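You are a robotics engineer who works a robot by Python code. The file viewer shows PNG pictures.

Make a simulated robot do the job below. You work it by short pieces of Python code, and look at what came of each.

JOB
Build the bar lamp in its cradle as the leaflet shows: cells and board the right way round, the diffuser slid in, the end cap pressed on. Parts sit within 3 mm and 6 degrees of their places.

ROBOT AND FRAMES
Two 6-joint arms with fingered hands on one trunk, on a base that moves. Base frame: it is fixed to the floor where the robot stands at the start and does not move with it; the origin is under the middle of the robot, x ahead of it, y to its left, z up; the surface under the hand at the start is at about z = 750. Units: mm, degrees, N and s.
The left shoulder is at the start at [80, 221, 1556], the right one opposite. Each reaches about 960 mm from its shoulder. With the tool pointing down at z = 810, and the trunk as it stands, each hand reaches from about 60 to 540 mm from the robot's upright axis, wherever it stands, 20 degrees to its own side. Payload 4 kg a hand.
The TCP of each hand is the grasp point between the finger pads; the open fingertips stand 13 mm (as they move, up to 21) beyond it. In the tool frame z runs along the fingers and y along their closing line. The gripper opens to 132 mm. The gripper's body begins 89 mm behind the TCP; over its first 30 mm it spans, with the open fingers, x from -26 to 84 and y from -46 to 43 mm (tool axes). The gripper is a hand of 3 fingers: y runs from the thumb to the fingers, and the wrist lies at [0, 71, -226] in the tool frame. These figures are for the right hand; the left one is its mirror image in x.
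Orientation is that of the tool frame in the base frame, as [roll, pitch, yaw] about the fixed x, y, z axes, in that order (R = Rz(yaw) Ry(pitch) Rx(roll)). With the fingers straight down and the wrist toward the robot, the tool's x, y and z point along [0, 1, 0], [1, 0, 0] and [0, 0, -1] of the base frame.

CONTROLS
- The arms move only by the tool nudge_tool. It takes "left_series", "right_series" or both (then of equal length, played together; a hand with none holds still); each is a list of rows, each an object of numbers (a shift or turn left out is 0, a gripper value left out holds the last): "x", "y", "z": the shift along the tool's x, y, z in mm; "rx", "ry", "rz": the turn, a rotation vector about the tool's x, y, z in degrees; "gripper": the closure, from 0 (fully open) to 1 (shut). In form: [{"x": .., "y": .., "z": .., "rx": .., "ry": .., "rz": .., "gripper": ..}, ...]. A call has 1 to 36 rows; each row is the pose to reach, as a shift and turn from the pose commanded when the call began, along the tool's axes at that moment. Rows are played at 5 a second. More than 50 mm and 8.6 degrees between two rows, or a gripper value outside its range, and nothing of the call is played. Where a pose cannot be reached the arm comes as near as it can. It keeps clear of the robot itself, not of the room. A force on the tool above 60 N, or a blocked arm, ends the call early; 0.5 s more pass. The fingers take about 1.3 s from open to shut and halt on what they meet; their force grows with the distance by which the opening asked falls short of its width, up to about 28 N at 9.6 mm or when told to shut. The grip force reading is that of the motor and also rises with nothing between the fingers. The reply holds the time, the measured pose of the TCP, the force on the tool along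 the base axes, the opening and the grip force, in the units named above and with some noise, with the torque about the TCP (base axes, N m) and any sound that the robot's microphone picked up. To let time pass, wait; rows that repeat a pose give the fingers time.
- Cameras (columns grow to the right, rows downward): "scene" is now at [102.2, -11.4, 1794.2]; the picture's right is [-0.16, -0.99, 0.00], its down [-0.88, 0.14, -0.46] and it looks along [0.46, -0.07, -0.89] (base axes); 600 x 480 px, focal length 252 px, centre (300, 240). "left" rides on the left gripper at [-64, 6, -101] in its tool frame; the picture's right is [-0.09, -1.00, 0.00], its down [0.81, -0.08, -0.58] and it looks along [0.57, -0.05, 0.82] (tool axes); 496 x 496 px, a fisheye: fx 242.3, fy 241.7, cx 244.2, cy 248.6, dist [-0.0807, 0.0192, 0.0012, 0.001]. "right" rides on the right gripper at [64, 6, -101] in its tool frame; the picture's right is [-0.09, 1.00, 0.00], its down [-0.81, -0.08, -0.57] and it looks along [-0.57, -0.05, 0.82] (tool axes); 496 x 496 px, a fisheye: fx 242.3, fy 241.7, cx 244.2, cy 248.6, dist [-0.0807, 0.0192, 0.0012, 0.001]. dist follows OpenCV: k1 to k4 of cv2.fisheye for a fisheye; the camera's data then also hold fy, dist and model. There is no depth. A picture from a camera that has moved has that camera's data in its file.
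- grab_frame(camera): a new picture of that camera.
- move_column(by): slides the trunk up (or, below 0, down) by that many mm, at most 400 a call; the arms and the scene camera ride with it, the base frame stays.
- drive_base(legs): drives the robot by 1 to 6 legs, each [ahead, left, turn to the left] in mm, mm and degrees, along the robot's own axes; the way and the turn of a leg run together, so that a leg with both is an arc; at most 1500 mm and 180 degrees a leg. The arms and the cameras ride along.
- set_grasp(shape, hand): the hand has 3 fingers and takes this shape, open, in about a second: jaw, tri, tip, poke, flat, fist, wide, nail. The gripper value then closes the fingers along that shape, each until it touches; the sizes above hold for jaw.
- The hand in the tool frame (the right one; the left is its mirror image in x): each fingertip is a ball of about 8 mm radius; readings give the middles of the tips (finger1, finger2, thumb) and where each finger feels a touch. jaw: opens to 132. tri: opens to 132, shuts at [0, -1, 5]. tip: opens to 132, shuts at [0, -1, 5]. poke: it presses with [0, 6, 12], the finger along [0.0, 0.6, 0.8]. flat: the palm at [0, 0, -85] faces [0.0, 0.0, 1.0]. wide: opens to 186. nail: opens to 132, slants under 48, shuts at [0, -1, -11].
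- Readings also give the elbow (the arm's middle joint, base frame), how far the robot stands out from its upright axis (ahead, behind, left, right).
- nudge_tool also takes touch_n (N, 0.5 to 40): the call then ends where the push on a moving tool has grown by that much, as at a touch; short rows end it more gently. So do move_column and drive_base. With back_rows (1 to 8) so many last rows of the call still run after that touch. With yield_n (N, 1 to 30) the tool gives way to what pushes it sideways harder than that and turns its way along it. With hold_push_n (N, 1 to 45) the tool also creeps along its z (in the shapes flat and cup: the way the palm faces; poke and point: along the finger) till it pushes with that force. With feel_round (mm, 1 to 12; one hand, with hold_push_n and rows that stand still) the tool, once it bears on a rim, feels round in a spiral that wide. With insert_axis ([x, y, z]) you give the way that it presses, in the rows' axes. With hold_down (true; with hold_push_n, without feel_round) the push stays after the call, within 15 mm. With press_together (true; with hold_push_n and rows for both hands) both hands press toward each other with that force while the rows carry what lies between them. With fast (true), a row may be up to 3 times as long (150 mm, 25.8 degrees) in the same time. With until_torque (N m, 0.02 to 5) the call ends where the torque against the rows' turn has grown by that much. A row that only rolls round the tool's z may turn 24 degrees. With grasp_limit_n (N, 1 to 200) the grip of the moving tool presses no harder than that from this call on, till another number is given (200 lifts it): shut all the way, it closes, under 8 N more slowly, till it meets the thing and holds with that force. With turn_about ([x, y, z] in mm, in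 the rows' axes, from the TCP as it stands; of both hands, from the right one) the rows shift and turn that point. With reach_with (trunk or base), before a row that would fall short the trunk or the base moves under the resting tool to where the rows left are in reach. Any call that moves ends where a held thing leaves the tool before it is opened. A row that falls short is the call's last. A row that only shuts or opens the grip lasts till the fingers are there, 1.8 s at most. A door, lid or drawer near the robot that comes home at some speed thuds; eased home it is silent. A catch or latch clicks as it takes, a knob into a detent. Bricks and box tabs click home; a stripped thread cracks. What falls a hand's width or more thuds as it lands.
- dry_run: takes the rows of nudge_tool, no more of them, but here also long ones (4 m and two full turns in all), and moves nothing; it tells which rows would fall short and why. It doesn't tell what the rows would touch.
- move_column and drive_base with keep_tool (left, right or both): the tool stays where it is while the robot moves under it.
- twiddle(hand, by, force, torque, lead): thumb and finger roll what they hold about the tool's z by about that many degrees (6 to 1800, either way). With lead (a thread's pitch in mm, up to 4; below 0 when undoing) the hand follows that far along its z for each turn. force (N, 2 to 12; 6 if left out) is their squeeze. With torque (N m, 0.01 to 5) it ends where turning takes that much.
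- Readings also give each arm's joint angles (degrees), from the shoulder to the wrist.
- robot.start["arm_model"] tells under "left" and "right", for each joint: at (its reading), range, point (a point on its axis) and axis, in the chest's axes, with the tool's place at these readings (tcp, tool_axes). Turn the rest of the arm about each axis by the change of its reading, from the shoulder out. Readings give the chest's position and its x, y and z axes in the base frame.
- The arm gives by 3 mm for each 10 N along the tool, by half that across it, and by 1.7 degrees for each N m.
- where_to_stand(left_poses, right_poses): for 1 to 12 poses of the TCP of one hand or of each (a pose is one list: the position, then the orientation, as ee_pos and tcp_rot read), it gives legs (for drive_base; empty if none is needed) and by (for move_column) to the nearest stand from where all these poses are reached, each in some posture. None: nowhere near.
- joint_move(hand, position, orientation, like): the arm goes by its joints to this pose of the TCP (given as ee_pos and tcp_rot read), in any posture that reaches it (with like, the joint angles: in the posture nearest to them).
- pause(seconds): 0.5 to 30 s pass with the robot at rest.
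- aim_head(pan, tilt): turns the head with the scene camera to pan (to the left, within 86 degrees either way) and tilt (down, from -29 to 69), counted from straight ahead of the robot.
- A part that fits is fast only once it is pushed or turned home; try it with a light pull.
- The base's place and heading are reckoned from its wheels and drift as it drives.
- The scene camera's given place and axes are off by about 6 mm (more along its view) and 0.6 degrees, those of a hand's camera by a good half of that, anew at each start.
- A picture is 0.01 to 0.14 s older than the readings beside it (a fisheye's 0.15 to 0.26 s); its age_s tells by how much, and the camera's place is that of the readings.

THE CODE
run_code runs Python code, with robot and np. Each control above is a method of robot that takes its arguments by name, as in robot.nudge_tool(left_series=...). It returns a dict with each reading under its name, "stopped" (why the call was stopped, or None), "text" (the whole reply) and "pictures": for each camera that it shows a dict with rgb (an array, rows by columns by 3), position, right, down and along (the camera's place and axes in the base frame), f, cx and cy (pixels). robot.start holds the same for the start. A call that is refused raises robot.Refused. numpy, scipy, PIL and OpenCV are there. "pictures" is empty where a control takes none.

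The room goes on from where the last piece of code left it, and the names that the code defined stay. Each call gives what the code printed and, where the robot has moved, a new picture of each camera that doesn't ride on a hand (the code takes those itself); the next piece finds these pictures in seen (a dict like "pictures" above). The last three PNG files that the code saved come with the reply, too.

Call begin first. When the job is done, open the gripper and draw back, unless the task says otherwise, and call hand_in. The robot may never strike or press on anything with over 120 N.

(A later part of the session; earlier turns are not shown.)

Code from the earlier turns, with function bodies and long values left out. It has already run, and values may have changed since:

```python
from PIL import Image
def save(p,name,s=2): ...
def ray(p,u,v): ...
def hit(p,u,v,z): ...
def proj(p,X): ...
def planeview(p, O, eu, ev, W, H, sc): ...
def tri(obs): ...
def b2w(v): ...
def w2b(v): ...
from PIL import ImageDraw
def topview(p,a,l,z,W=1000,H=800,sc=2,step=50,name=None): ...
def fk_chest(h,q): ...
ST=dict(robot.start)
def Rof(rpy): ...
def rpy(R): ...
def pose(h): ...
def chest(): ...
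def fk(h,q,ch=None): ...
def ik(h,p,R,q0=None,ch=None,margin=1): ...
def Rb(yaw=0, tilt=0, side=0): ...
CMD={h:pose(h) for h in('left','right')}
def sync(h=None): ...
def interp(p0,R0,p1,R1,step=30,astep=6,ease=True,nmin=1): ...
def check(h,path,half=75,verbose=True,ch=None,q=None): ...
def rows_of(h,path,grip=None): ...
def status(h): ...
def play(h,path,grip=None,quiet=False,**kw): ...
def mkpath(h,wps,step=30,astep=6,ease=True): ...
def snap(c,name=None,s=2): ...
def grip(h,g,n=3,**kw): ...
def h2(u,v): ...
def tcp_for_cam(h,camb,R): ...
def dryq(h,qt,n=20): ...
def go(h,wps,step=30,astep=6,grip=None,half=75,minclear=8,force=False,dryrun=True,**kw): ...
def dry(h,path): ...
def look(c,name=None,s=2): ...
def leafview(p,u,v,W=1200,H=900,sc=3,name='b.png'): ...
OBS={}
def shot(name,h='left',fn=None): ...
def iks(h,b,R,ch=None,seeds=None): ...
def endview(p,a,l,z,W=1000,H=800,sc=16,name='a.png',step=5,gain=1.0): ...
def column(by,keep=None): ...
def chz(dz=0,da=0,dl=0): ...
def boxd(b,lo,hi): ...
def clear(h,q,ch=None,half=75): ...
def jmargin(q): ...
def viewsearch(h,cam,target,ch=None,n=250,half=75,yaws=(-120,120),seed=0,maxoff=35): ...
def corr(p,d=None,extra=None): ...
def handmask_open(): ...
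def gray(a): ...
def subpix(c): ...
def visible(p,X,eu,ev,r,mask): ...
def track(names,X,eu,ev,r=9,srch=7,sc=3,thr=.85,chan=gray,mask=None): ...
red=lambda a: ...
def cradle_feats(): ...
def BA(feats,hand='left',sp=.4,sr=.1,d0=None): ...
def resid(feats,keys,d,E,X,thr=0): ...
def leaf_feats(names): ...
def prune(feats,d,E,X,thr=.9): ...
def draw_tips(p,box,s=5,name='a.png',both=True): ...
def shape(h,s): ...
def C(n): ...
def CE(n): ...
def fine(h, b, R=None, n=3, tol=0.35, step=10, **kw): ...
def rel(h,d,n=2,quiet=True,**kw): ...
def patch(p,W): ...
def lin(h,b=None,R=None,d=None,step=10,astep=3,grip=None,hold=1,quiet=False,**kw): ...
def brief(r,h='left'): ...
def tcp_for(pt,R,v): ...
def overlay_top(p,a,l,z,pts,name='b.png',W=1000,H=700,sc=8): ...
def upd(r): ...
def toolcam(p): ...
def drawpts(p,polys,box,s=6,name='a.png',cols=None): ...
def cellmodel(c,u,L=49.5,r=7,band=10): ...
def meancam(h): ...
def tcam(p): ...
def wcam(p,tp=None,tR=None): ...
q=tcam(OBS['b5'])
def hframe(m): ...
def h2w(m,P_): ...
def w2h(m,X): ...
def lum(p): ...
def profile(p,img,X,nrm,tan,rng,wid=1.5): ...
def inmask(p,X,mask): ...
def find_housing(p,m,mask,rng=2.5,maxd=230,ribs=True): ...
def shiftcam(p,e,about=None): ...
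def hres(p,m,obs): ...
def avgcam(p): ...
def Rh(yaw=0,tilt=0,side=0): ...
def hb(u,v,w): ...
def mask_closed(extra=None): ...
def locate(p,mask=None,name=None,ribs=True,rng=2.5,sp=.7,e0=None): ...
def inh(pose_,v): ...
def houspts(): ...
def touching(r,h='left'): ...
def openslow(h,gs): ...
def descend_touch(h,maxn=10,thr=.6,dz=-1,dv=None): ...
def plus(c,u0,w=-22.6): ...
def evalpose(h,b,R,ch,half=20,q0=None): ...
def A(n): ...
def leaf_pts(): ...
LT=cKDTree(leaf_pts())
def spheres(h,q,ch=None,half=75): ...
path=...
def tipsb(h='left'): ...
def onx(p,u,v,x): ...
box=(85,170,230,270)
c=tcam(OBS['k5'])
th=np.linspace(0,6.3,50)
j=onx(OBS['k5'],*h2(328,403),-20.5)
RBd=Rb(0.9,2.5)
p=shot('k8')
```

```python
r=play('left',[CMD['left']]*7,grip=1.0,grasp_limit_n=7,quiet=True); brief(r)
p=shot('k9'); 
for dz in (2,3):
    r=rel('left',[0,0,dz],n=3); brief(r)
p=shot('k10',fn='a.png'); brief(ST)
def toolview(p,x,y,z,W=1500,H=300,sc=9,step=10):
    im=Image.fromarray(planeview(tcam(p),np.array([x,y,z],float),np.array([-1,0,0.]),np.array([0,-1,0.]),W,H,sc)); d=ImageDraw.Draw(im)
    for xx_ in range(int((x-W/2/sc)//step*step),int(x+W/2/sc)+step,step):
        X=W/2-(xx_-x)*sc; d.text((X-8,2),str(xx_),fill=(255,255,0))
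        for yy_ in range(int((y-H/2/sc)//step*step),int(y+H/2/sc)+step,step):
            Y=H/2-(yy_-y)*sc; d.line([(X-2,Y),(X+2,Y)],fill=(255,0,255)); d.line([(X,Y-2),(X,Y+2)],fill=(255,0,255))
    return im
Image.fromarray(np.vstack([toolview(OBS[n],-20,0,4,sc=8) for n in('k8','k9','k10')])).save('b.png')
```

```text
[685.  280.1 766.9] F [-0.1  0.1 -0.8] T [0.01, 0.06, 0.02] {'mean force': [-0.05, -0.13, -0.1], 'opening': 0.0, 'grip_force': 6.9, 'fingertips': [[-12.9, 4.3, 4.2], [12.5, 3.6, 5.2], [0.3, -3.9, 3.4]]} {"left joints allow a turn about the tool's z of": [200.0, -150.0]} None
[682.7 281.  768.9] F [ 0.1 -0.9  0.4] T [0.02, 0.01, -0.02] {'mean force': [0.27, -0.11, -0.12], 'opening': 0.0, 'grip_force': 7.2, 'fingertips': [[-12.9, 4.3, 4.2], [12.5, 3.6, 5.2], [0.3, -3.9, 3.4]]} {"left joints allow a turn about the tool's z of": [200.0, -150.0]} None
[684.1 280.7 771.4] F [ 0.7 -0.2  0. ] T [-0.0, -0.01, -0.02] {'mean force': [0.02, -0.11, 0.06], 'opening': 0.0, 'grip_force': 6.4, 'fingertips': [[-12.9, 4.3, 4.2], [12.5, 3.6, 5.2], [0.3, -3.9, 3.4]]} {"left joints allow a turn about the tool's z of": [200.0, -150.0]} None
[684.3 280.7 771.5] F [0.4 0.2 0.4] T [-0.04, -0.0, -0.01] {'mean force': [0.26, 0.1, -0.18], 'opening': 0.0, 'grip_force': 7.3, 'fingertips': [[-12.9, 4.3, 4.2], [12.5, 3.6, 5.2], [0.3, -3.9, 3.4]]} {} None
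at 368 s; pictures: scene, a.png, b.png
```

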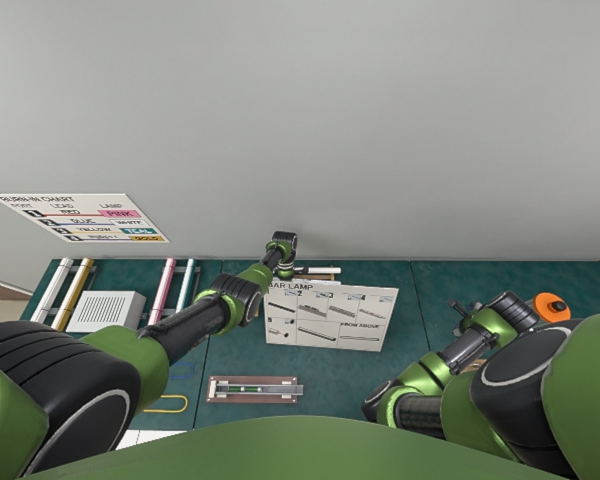

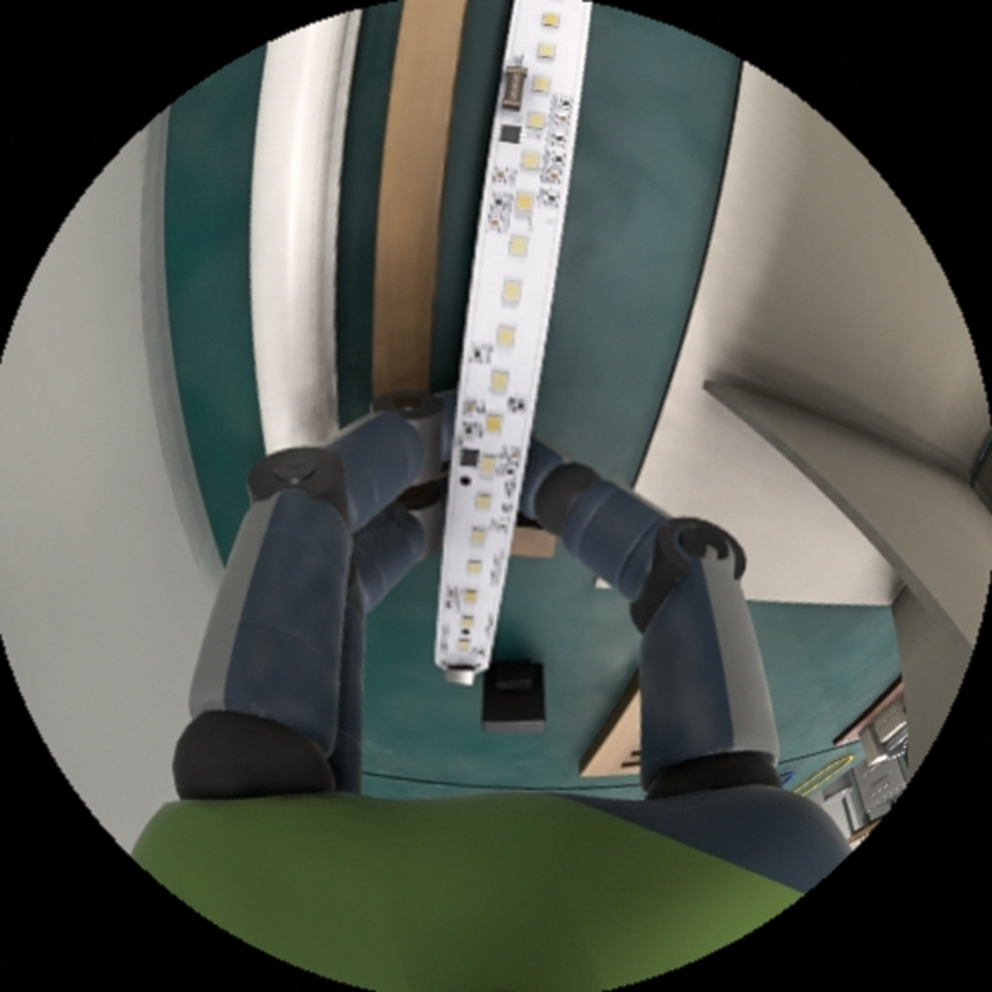

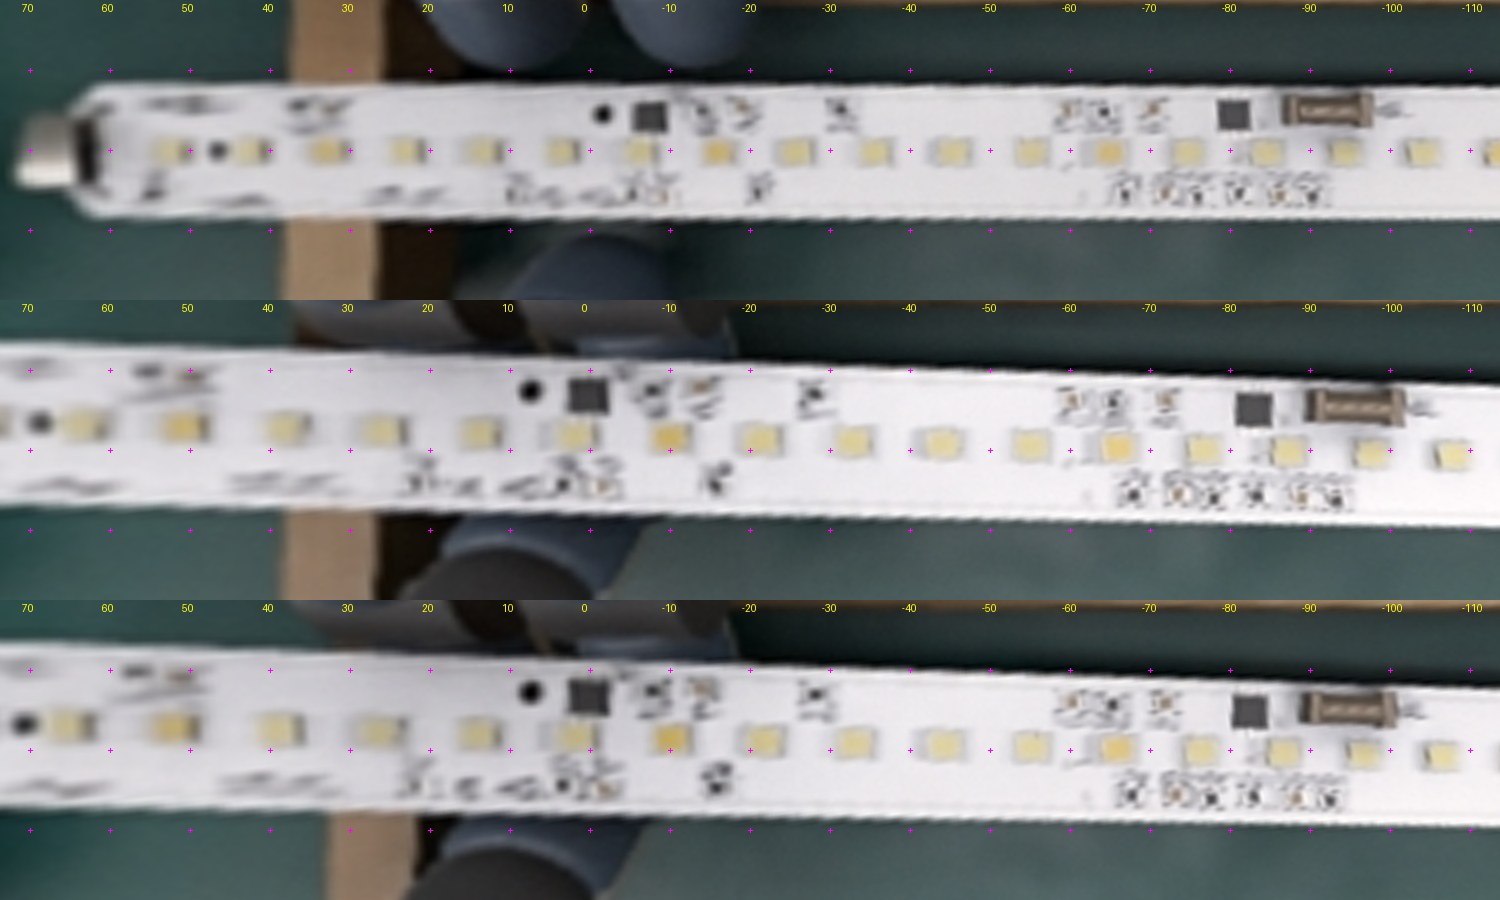

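```python
r=lin('left',d=[0,0,-4],step=1.5,quiet=True); brief(r)
openslow('left',[.975,.975,.95,.95,.925,.925,.9,.9,.875,.875,.85,.85,.85])
p=shot('k11',fn='a.png')
overlay_top(A('k11'),700,265,763.6,[(t[0],t[1],8) for t in tipsb()],W=1500,H=800,sc=7,name='b.png')
```

```text
[684.4 280.4 768. ] F [ 0.3 -0.1 -0.1] T [0.01, 0.01, 0.0] {'opening': 0.0, 'grip_force': 7.3, 'fingertips': [[-12.9, 4.3, 4.2], [12.5, 3.6, 5.2], [0.3, -3.9, 3.4]]} {"left joints allow a turn about the tool's z of": [200.0, -150.0]} None
[684.6 280.5 768. ] F [-0.1 -0.4 -0.9] T [0.0, -0.04, -0.01] {'mean force': [0.07, -0.11, 0.0], 'opening': 19.2, 'grip_force': 0.1, 'fingertips': [[-12.0, 18.1, 5.7], [13.3, 18.0, 4.9], [-0.8, -19.5, 3.7]]} {"left joints allow a turn about the tool's z of": [200.0, -150.0]} None
at 373 s; pictures: scene, a.png, b.png
```

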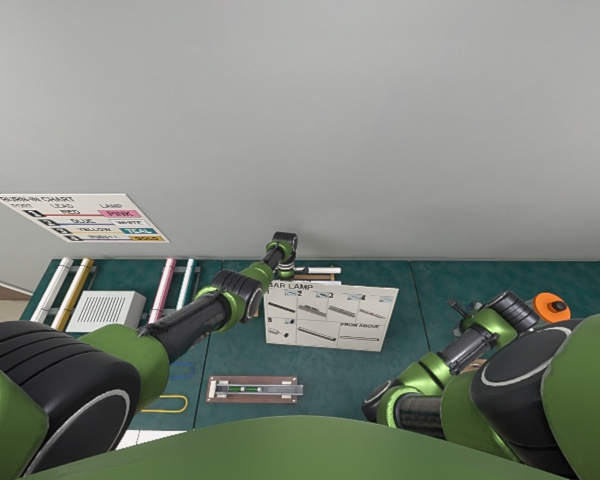

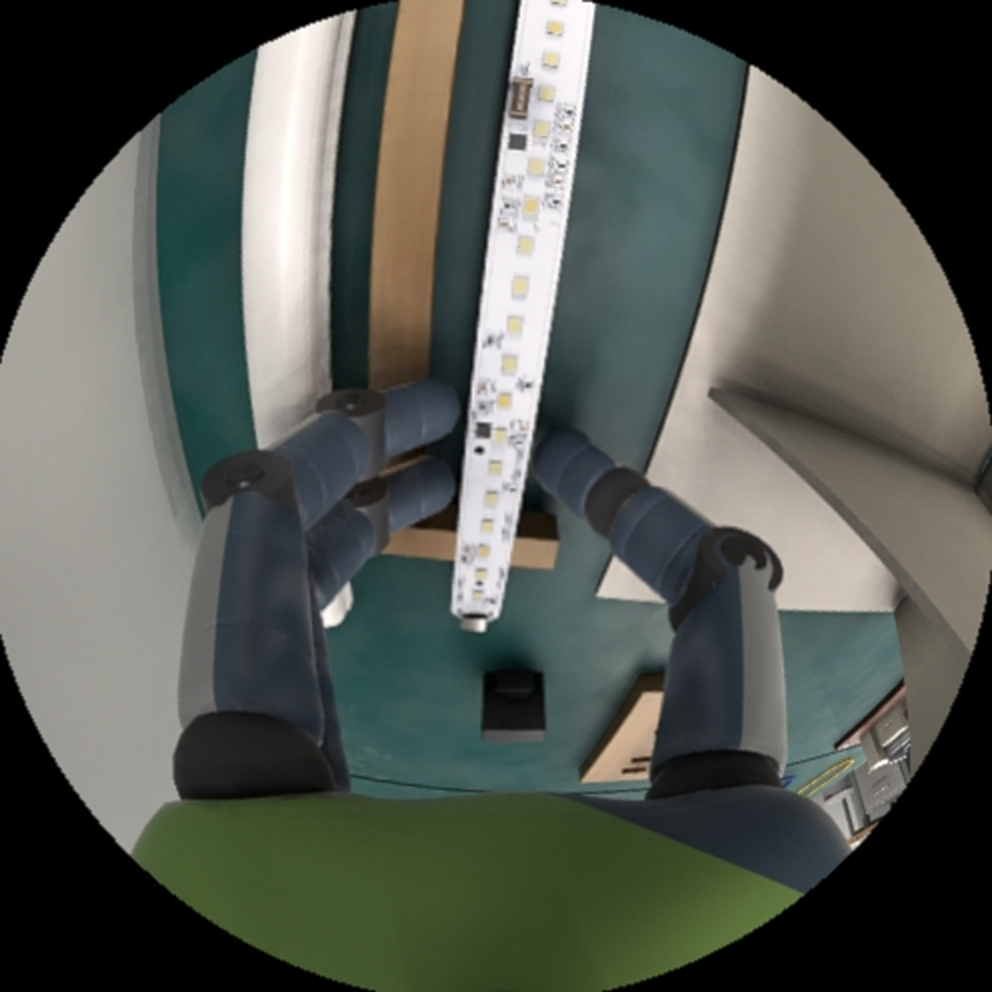

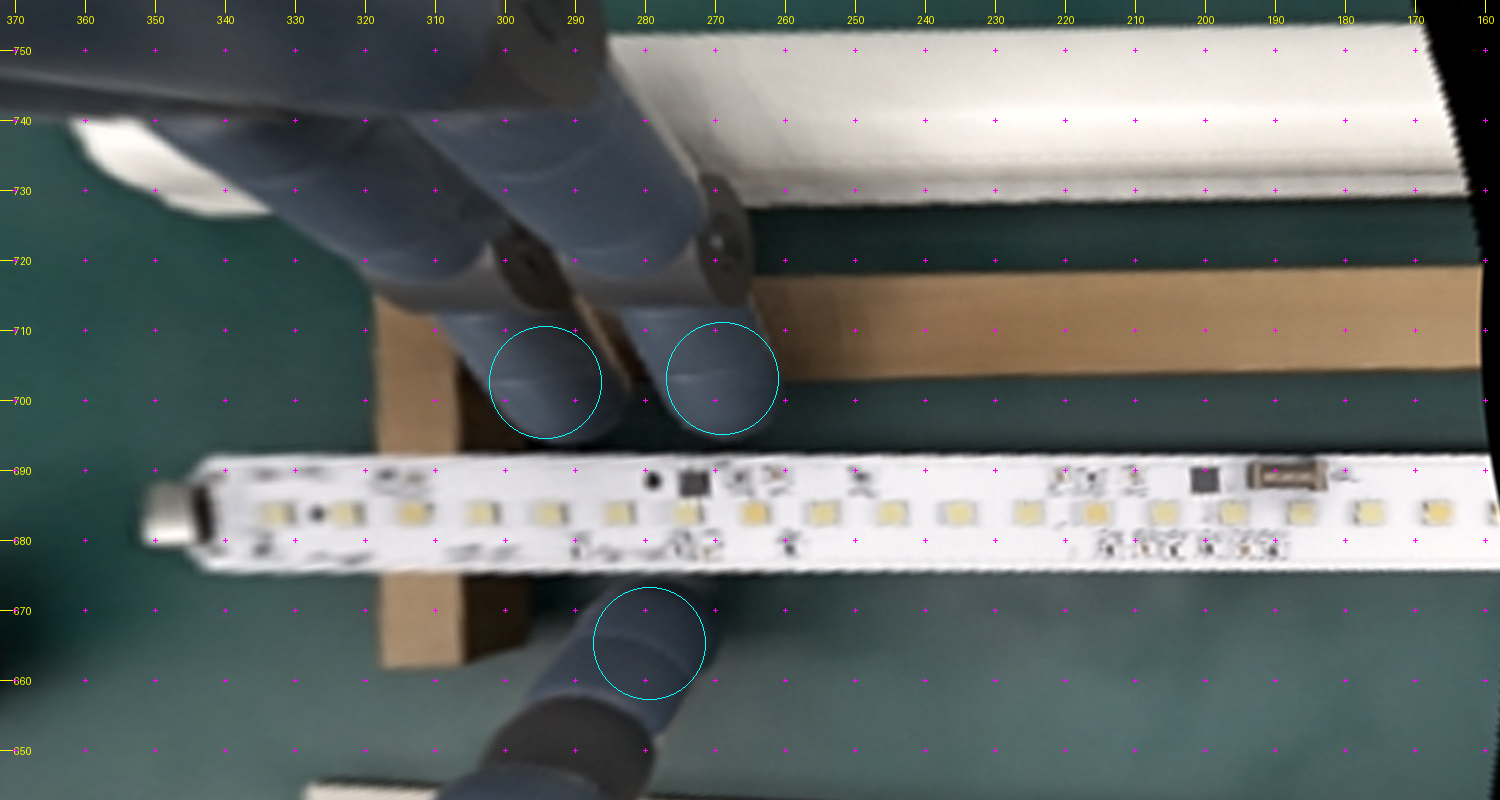

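```python
lin('left',d=[0,0,22],step=6,quiet=True)
go('left',[([684,380,795],Rb(1,4)),([688,420,815],Rb(1,8)),([680,480,825],Rb(1,12))],half=20,step=15,minclear=6)
IGN=set()
RR=Rb(10,70); bR=np.array([680,60,1130.])
print(evalpose('right',bR,RR,None,20,[0,0,0,100,0,-70,0]))
camb=bR+w2b(RR@np.array([125,0,5.]))
res=viewsearch('left',camb,bR,n=120,half=40,yaws=(-130,20),maxoff=40)
```

```text
left ikerr 0.0 dq 4 q [   6.2    7.4    0.    72.5   -2.9 -107.9   -6.1] {'wall': (16, 'wrist'), 'leaf': (15, 'fore'), 'table': (108, 'palm'), 'obj': (17, 'tip/cap')}
left at [681.  481.  825.6] err [1.  1.  0.6] [-0.1  0.2 -0.1] F [ 0.2 -0.2 -0.2] open 19.2 gf 0.0 q [   6.3    7.2    0.    73.1   -2.9 -108.2   -6.5] stop None
(array([ -9.6, -24.7,   0. , 138.7,  -0.1, -84.1,   0.3]), 8, {'wall': (108, 'tip'), 'leaf': (71, 'fing'), 'table': (349, 'elbow'), 'obj': (311, 'fing/diff')})
36 [-67.  89. -12.] [ 745.   97. 1119.] [-16.3   7.8   0.   94.5  43.1 -79.5 -62.5] 41 297
35 [-125.   88.   44.] [ 743.   95. 1122.] [-16.3   8.2   0.   94.2  43.5 -79.5 -64.5] 40 299
35 [-129.   80.   48.] [ 742.   95. 1119.] [-17.8   8.1   0.   97.5  35.6 -80.2 -65.7] 40 300
35 [-121.   86.   40.] [ 742.   94. 1120.] [-16.7   8.5   0.   94.7  41.6 -80.4 -64.9] 40 299
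34 [-104.   85.   24.] [ 744.   96. 1117.] [-16.9   8.3   0.   95.4  39.8 -80.9 -63.1] 40 296
at 380 s; pictures: scene
```

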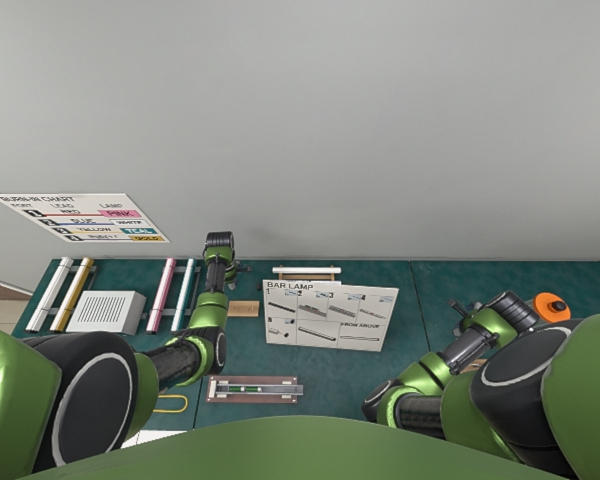

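```python
def handdist(ql,qr,hl=40,hr=20,ch=None):
    a=spheres('left',ql,ch,hl); b=spheres('right',qr,ch,hr)
    return min((round(np.linalg.norm(x[1]-y[1])-x[2]-y[2]),x[0],y[0]) for x in a for y in b)
RR=Rb(20,75); bR=np.array([655,90,1130.])
er=evalpose('right',bR,RR,None,20,[0,0,0,100,0,-70,0]); print(er)
camb=bR+w2b(RR@np.array([115,0,5.]))
res=viewsearch('left',camb,bR,n=120,half=40,yaws=(-90,0),maxoff=45)
for r in res[:8]: print(r[1],r[2],handdist(r[3],er[0]))
```

```text
(array([ -9.4, -30.7,   0. , 139.2,   5.9, -74.1,  -9.7]), 8, {'wall': (133, 'tip'), 'leaf': (57, 'fing'), 'table': (362, 'palm'), 'obj': (310, 'fing/board')})
40 [-52.  88. -16.] [ 717.  130. 1119.] [-16.   -2.9   0.  107.1  38.4 -74.4 -53.1] 71 297
40 [-34.  89. -37.] [ 713.  125. 1122.] [-15.7  -2.    0.  105.6  41.1 -75.4 -56.5] 75 299
39 [ -8.  89. -63.] [ 712.  124. 1120.] [-15.6  -1.6   0.  105.1  41.5 -76.4 -56.4] 75 297
38 [-52.  89. -12.] [ 722.  137. 1120.] [-16.3  -4.4   0.  108.6  36.5 -71.6 -49.8] 66 298
38 [-76.  86.   5.] [ 714.  126. 1116.] [-16.3  -1.6   0.  106.6  37.3 -77.5 -54.7] 75 295
[-52.  88. -16.] [ 717.  130. 1119.] (31, 'tip', 'tip')
[-34.  89. -37.] [ 713.  125. 1122.] (26, 'tip', 'tip')
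[ -8.  89. -63.] [ 712.  124. 1120.] (25, 'tip', 'tip')
[-52.  89. -12.] [ 722.  137. 1120.] (38, 'tip', 'tip')
[-76.  86.   5.] [ 714.  126. 1116.] (25, 'tip', 'tip')
[-62.  88. -10.] [ 712.  123. 1118.] (24, 'tip', 'tip')
[ -2.  85. -70.] [ 713.  125. 1115.] (27, 'tip', 'tip')
[-83.  84.  19.] [ 722.  139. 1115.] (37, 'tip', 'tip')
at 380 s; pictures: none, as the robot has not moved
```

```python
go('right',[([580,-280,1060],Rb(-30,52)),([650,-200,1130],Rb(-12,70)),([660,-20,1135],Rb(10,75)),(bR,RR)],half=22)
go('left',[([700,480,950],Rb(0,40)),([715,430,1100],Rb(-20,75)),([722,260,1122],Rb(-55,88))],half=20)
path=mkpath('left',[([724,142,1121],Rb(-64,89))],15,4); e,w,q=check('left',path,20); print(handdist(q,np.array(ST['right_joint angles']),20,25))
go('left',[([724,142,1121],Rb(-64,89))],half=20,step=15)
grip('right',0.86,quiet=True); p=shot('f1',fn='a.png'); p['other']=pose('right'); p['otips']=ST['right_fingertips']; print(ST['right_fingertips'])
```

```text
right ikerr 0.0 dq 6 q [ -9.4 -30.7   0.  139.2   5.9 -74.1  -9.7] {'wall': (129, 'tip'), 'leaf': (56, 'fing'), 'table': (262, 'palm'), 'obj': (245, 'fing/lbase')}
right hand would fall short: row 17, 18, 19, 20, 21, 22, 23, 24, 25, 26, 27, 28, 29 (row 17: the arm would meet the robot's body; short by 20.0 mm and 2.0 degrees; another posture of the arm reaches the last pose; with reach_with the robot looks for a place from which the rows are in reach)
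Traceback (most recent call last):
  File "code88", line 2, in <module>
    go('right',[([580,-280,1060],Rb(-30,52)),([650,-200,1130],Rb(-12,70)),([660,-20,1135],Rb(10,75)),(bR,RR)],half=22)
    ~~^^^^^^^^^^^^^^^^^^^^^^^^^^^^^^^^^^^^^^^^^^^^^^^^^^^^^^^^^^^^^^^^^^^^^^^^^^^^^^^^^^^^^^^^^^^^^^^^^^^^^^^^^^^^^^^^
  File "code16", line 6, in go
    if dryrun and not dry(h,path) and not force: raise RuntimeError('dry run not ok')
                                                 ^^^^^^^^^^^^^^^^^^^^^^^^^^^^^^^^^^^^
RuntimeError: dry run not ok
at 380 s; pictures: scene
```

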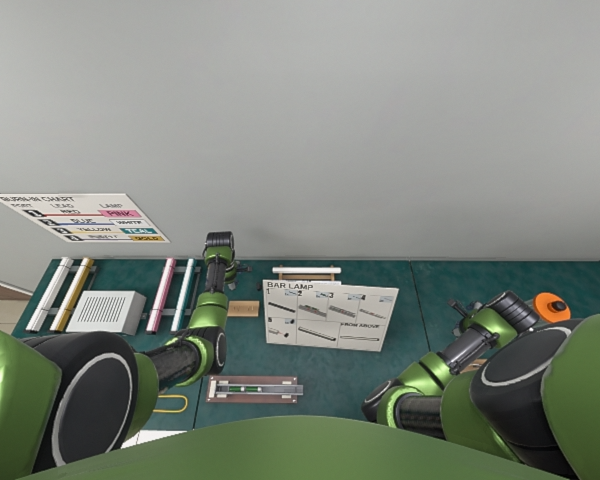

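```python
go('right',[([600,-290,1060],Rb(-30,52)),([720,-200,1125],Rb(-12,65)),([725,-20,1135],Rb(5,68)),([690,70,1133],Rb(15,73)),(bR,RR)],half=22)
go('left',[([700,480,950],Rb(0,40)),([730,430,1100],Rb(-10,70)),([722,260,1122],Rb(-55,88))],half=20)
path=mkpath('left',[([724,142,1121],Rb(-64,89))],15,4); e,w,q=check('left',path,20); print(handdist(q,np.array(ST['right_joint angles']),20,25))
go('left',[([724,142,1121],Rb(-64,89))],half=20,step=15)
grip('right',0.86,quiet=True); p=shot('f1',fn='a.png'); p['other']=pose('right'); p['otips']=ST['right_fingertips']; print(ST['right_fingertips'])
```

```text
right ikerr 0.0 dq 4 q [ -9.4 -30.7   0.  139.2   5.9 -74.1  -9.7] {'wall': (62, 'tip'), 'leaf': (56, 'fing'), 'table': (262, 'palm'), 'obj': (245, 'fing/lbase')}
right at [ 654.5   88.  1132.3] err [-0.5 -2.   2.3] [-0.2 -0.1 -0.2] F [ 0.3 -0.3  0.5] open 39.2 gf 0.0 q [-10.  -31.7   0.  140.3   5.2 -73.9  -9. ] stop None
left ikerr 0.0 dq 8 q [  1.1 -10.8   0.  115.5  39.6 -77.2 -56.1] {'wall': (58, 'tip'), 'leaf': (61, 'cam'), 'table': (147, 'palm'), 'obj': (35, 'tip/cap')}
left at [ 721.9  260.8 1121.7] err [-0.1  0.8 -0.3] [-0.1 -0.1 -0.1] F [ 0.3 -0.4 -0.5] open 19.2 gf 0.2 q [  1.5 -11.3   0.  116.2  39.9 -77.5 -56.5] stop None
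left ikerr 0.0 dq 2 q [-15.3  -4.4   0.  108.7  37.1 -71.9 -50.8] {'wall': (64, 'tip'), 'leaf': (69, 'palm'), 'table': (325, 'palm'), 'obj': (278, 'fing/diff')}
(46, 'tip', 'tip')
left ikerr 0.0 dq 2 q [-15.3  -4.4   0.  108.7  37.1 -71.9 -50.8] {'wall': (64, 'tip'), 'leaf': (69, 'palm'), 'table': (325, 'palm'), 'obj': (278, 'fing/diff')}
left at [ 724.4  143.1 1120.8] err [ 0.4  1.1 -0.2] [ 0.2  0.3 -0.1] F [ 0.   0.3 -0.6] open 19.2 gf 0.0 q [-15.4  -4.8   0.  109.5  36.9 -72.3 -50.5] stop None
[[12.2, 16.7, 5.0], [-12.1, 17.0, 5.2], [-0.3, -18.1, 4.4]]
at 397 s; pictures: scene, a.png
```

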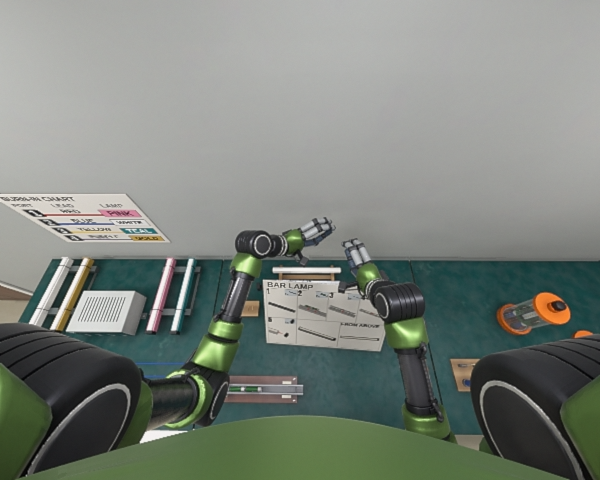

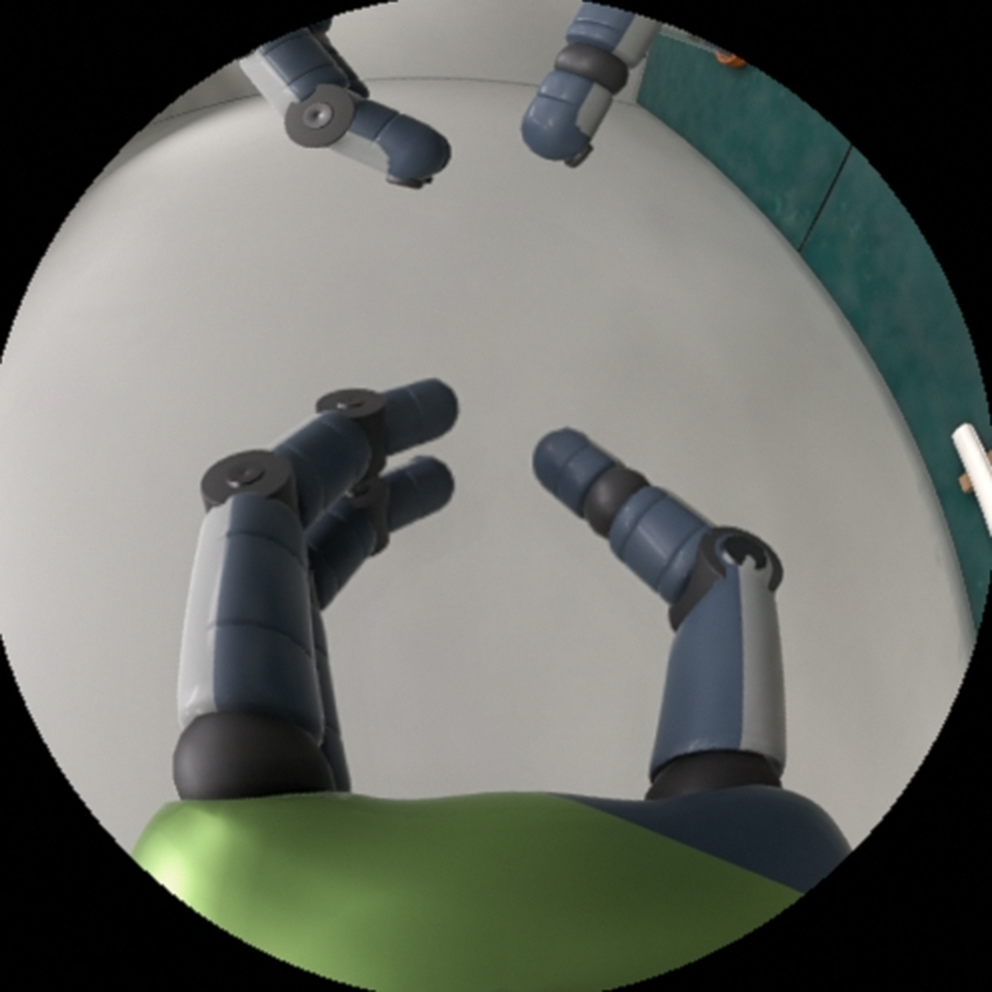

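```python
dirx=w2b(RR@np.array([1,0,0.]))
tgt=w2b(CMD['left'][0])-dirx*40
path=mkpath('left',[(tgt,None)],10,4); e,w,q=check('left',path,20); hd=handdist(q,np.array(ST['right_joint angles']),20,70); print(hd)
def prof(name):
    p=shot(name); p['other']=pose('right'); p['otips']=ST['right_fingertips']; print(name,ST['right_opening'],ST['right_fingertips'])
    c=avgcam(p); tp,tR=p['other']; ims=[]
    for x,y0 in((12,18),(0,-18)):
        W=H=520; sc=12; z0=0
        im=Image.fromarray(planeview(c,tp+tR@np.array([x,y0,z0]),-tR[:,1],tR[:,2],W,H,sc)); d=ImageDraw.Draw(im)
        for y in range(-40,41,5):
            X=W/2-(y-y0)*sc; d.text((X-6,2),str(y),fill=(255,0,0))
            for z in range(-20,21,5):
                Y=H/2+(z-z0)*sc; d.line([(X-2,Y),(X+2,Y)],fill=(255,0,255)); d.line([(X,Y-2),(X,Y+2)],fill=(255,0,255)); d.text((2,Y-5),str(z),fill=(255,0,0))
        t=p['otips'][0 if x else 2]; X=W/2-(t[1]-y0)*sc; Y=H/2+(t[2]-z0)*sc; d.ellipse([X-8*sc,Y-8*sc,X+8*sc,Y+8*sc],outline=(0,255,0))
        ims.append(im)
    return np.hstack(ims)
if hd[0]>8:
    go('left',[(tgt,None)],half=20,step=10)
    I=[prof('f2')]
    shape('right','nail'); grip('right',0.86,quiet=True); I.append(prof('f3'))
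    grip('right',0.95,quiet=True); I.append(prof('f4'))
    Image.fromarray(np.vstack(I)).save('a.png')
```

```text
left ikerr 0.0 dq 1 q [-20.3  -0.8   0.  104.9  34.5 -68.8 -46.7] {'wall': (51, 'tip'), 'leaf': (79, 'palm'), 'table': (325, 'palm'), 'obj': (277, 'fing/diff')}
(32, 'fing', 'tip')
left ikerr 0.0 dq 1 q [-20.3  -0.8   0.  104.9  34.5 -68.8 -46.7] {'wall': (51, 'tip'), 'leaf': (79, 'palm'), 'table': (325, 'palm'), 'obj': (277, 'fing/diff')}
left at [ 738.2  105.1 1121.3] err [0.5 0.7 0.3] [ 0.3  0.4 -0.1] F [-0.6  0.6  0.7] open 19.2 gf 0.1 q [-20.5  -1.3   0.  105.8  34.2 -69.3 -46.3] stop None
f2 17.6 [[12.2, 16.7, 5.0], [-12.1, 17.0, 5.2], [-0.3, -18.1, 4.4]]
f3 18.3 [[12.0, 16.9, -11.2], [-11.4, 16.9, -11.3], [0.2, -17.8, -11.9]]
f4 6.4 [[12.0, 11.5, -11.5], [-12.1, 11.2, -11.2], [0.1, -12.0, -11.6]]
at 406 s; pictures: scene, a.png
```

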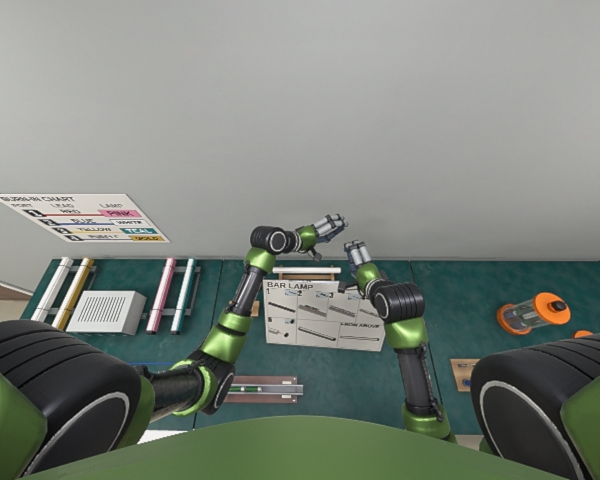

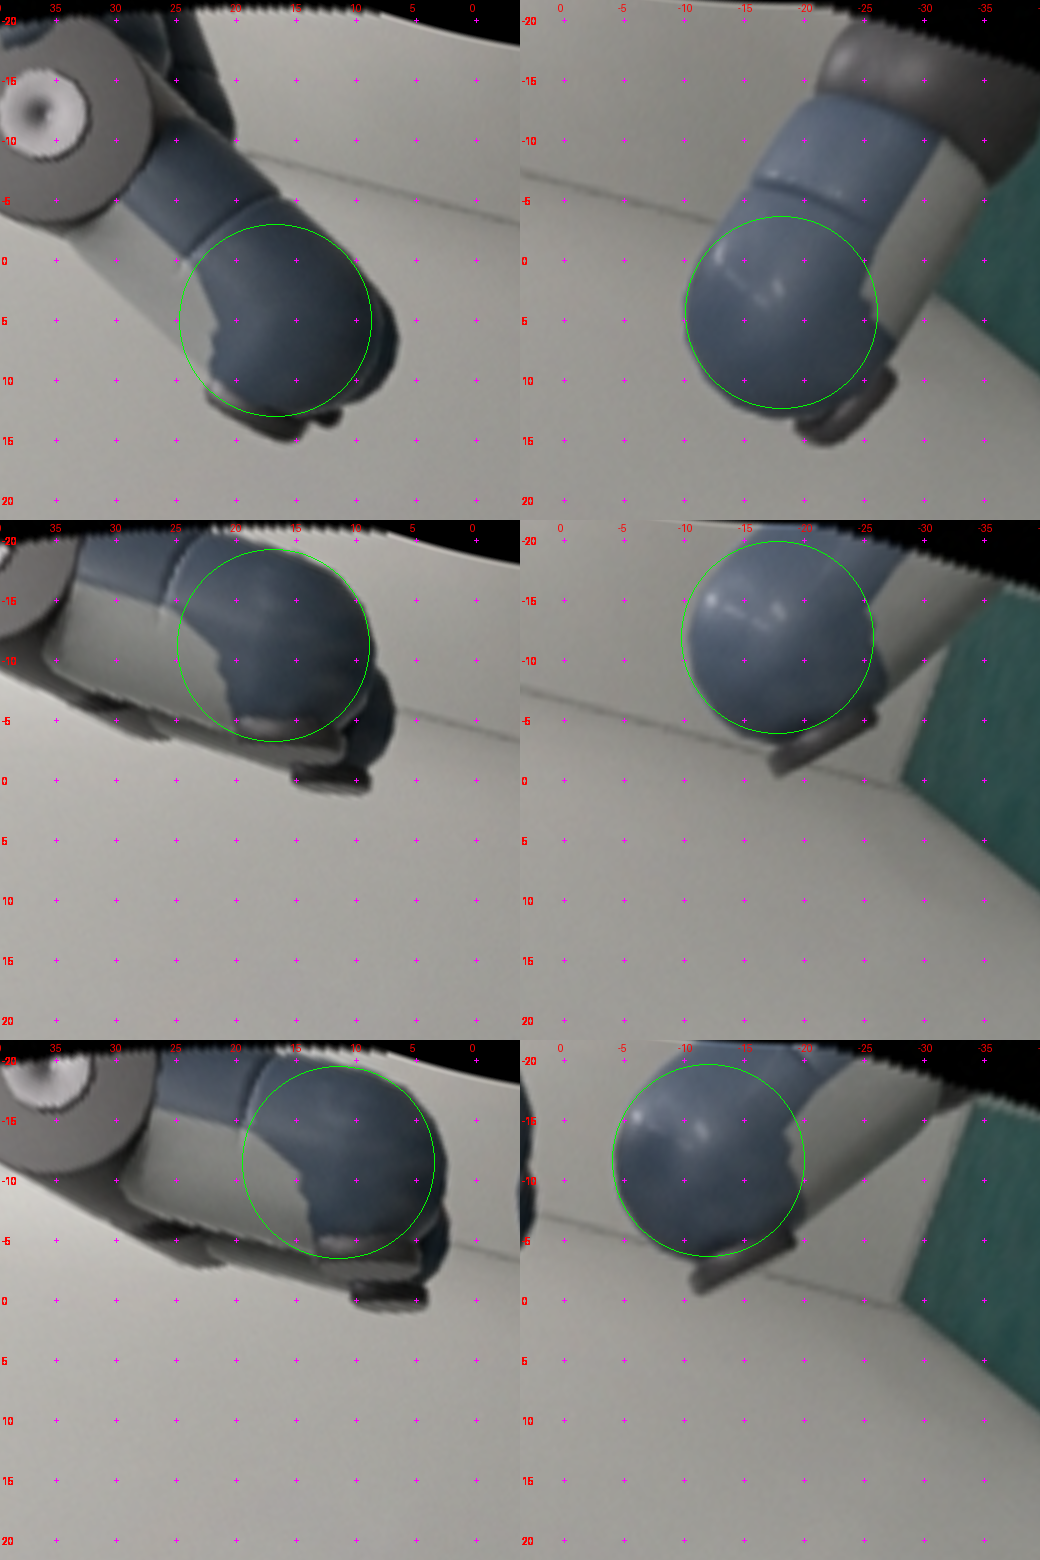

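```python
go('left',[([724,150,1121],None),([722,260,1122],Rb(-55,88))],half=20,step=20)
shape('right','jaw'); grip('right',0.7,quiet=True)
go('right',[([690,70,1133],Rb(15,73)),([725,-20,1135],Rb(5,68)),([720,-200,1125],Rb(-12,65)),([600,-290,1060],Rb(-30,52)),([500,-293,970],Rb(-45,33))],half=30)
IGN={'rack','board','diff'}
def onlyc(h,b,R,ch,names,half=20):
    q,e=ik(h,b2w(b),R,[0,10,0,60,0,-90,0],ch)
    if e>1: return None
    return round(jmargin(q)),min(round(LT.query(w2b(c))[0]-r) for n,c,r in spheres(h,q,ch,half) if n in names),q[[0,3,5]]
for da,dl,dz in ((0,0,0),(0,0,-15),(0,0,-30),(25,0,0),(25,0,-15),(25,0,15),(25,-40,0),(25,-40,15)):
    print(da,dl,dz,[onlyc('left',[684,l,z],Rb(0,t),chz(dz,da,dl),('fore','wrist','fl','palm')) for l,z,t in((214,769,2.5),(214,795,2.5),(280,795,2.5),(330,800,2.5))])
```

```text
left ikerr 0.0 dq 3 q [  1.4 -10.8   0.  115.8  39.7 -77.6 -56.2] {'wall': (52, 'tip'), 'leaf': (69, 'palm'), 'table': (325, 'palm'), 'obj': (277, 'fing/diff')}
left at [ 722.6  259.3 1122. ] err [ 0.6 -0.7  0. ] [ 0.   0.1 -0.2] F [ 0.3 -0.7  0.2] open 19.2 gf 0.0 q [  1.4 -11.3   0.  116.4  39.8 -77.8 -56.2] stop None
right ikerr 0.0 dq 4 q [  56.5  -13.9    0.   117.9   -1.5 -111.   -11.2] {'wall': (59, 'tip'), 'leaf': (64, 'fing'), 'table': (268, 'palm'), 'obj': (248, 'fing/lbase')}
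right at [ 499.8 -293.8  973.2] err [-0.2 -0.8  3.2] [-0.1 -0.1 -0.1] F [0.3 0.2 0.7] open 38.9 gf 0.1 q [  57.4  -14.4    0.   118.8   -1.5 -111.1  -12.1] stop None
0 0 0 [None, (18, 37, array([-26.2,  29.8, -95.5])), (13, 21, array([ -19.1,   42.9, -102.3])), (9, 23, array([ -13.2,   49.8, -106.2]))]
0 0 -15 [(6, 31, array([-26.2,  17.5, -88.7])), (14, 22, array([ -26.2,   38.5, -100.7])), (9, 11, array([ -19.1,   48.8, -106.1])), (5, 16, array([ -13.2,   54.8, -109.7]))]
0 0 -30 [(18, 7, array([-26.2,  32.5, -97.1])), (10, 10, array([ -26.2,   44.9, -104.9])), (5, 2, array([ -19.1,   53.8, -109.6])), (2, 9, array([ -13.2,   59.3, -112.9]))]
25 0 0 [(14, 24, array([-27.4,  26.3, -90.8])), (15, 23, array([ -27.4,   42. , -100.1])), (10, 13, array([ -20. ,   51.5, -105.1])), (6, 19, array([ -13.9,   57.3, -108.5]))]
25 0 -15 [(18, 7, array([-27.4,  36.7, -96.8])), (11, 11, array([ -27.4,   48. , -104. ])), (7, 4, array([ -20. ,   56.4, -108.4])), (3, 13, array([ -13.9,   61.7, -111.7]))]
25 0 15 [None, (20, 37, array([-27.4,  34.4, -95.4])), (14, 23, array([ -20. ,   45.8, -101.3])), (10, 25, array([ -13.9,   52.4, -105.1]))]
25 -40 0 [(19, 11, array([-23.1,  36.8, -96.1])), (12, 16, array([ -23.1,   48.4, -103.4])), (8, 10, array([ -15.2,   55. , -107. ])), (5, 12, array([  -8.8,   59.3, -109.6]))]
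25 -40 15 [(14, 29, array([-23.1,  26. , -89.8])), (16, 27, array([-23.1,  42.3, -99.5])), (12, 19, array([ -15.2,   49.8, -103.5])), (9, 20, array([  -8.8,   54.5, -106.3]))]
at 419 s; pictures: scene
```

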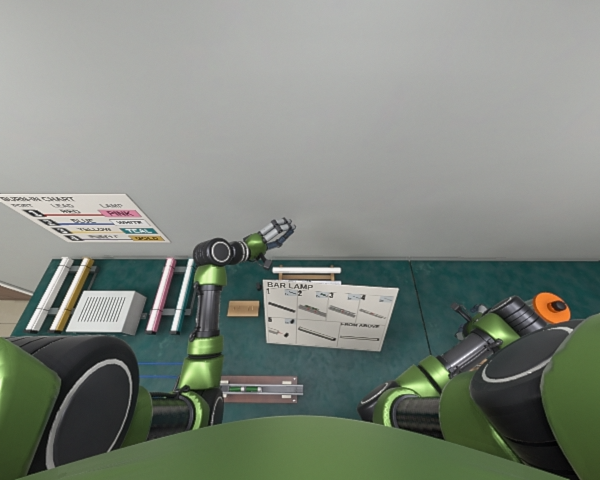

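```python
IGN=set()
go('left',[([730,430,1100],Rb(-10,70)),([700,480,950],Rb(0,40)),([688,480,820],Rb(0,10))],half=20)
IGN={'rack','board','diff'}
go('left',[([688,420,815],Rb(0,8)),([686,380,797],Rb(0,4)),([686,280,797],Rb(0,3)),([684,214,797],Rb(0,2.5))],half=20,step=12)
column(-18)
p=shot('k12',fn='a.png'); print(tipsb())
overlay_top(A('k12'),700,200,763.6,[(t[0],t[1],8) for t in tipsb()],W=1500,H=800,sc=7,name='b.png')
```

```text
left ikerr 0.0 dq 8 q [   5.7   10.7    0.    67.1   -3.4 -107.8   -6.7] {'wall': (42, 'wrist'), 'leaf': (61, 'cam'), 'table': (135, 'palm'), 'obj': (26, 'tip/cap')}
left at [687.5 481.3 821. ] err [-0.5  1.3  1. ] [ 0.3  0.1 -0.1] F [ 0.7  0.3 -0.5] open 19.2 gf 0.0 q [   5.8   10.     0.    68.5   -3.6 -108.2   -6.8] stop None
left ikerr 0.0 dq 3 q [-26.2  31.3   0.   29.4  15.2 -95.3  22.1] {'wall': (15, 'wrist'), 'leaf': (9, 'fing'), 'table': (114, 'palm'), 'obj': (17, 'tip/cap')}
left at [684.7 214.9 798. ] err [0.7 0.9 1. ] [ 0.3  0.2 -0.2] F [ 0.1 -0.5 -0.2] open 19.2 gf 0.1 q [-26.4  29.1   0.   34.   15.2 -97.7  22.9] stop None
chest z 1507.6 None
left at [683.4 214.1 779. ] err [0. 0. 0.] [0. 0. 0.] F [-0.1  0.1 -0.6] open 19.2 gf 0.0 q [-26.4  29.2   0.   33.6  15.2 -97.3  22.8] stop None
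right at [ 500.4 -293.6  954.3] err [0. 0. 0.] [0. 0. 0.] F [-0.  -0.8  0. ] open 38.9 gf 0.1 q [  57.4  -14.6    0.   118.8   -1.4 -110.9  -12.1] stop None
[[699.6 201.7 774.4]
 [699.6 227.  775.3]
 [662.  213.  774.9]]
at 434 s; pictures: scene, a.png, b.png
```

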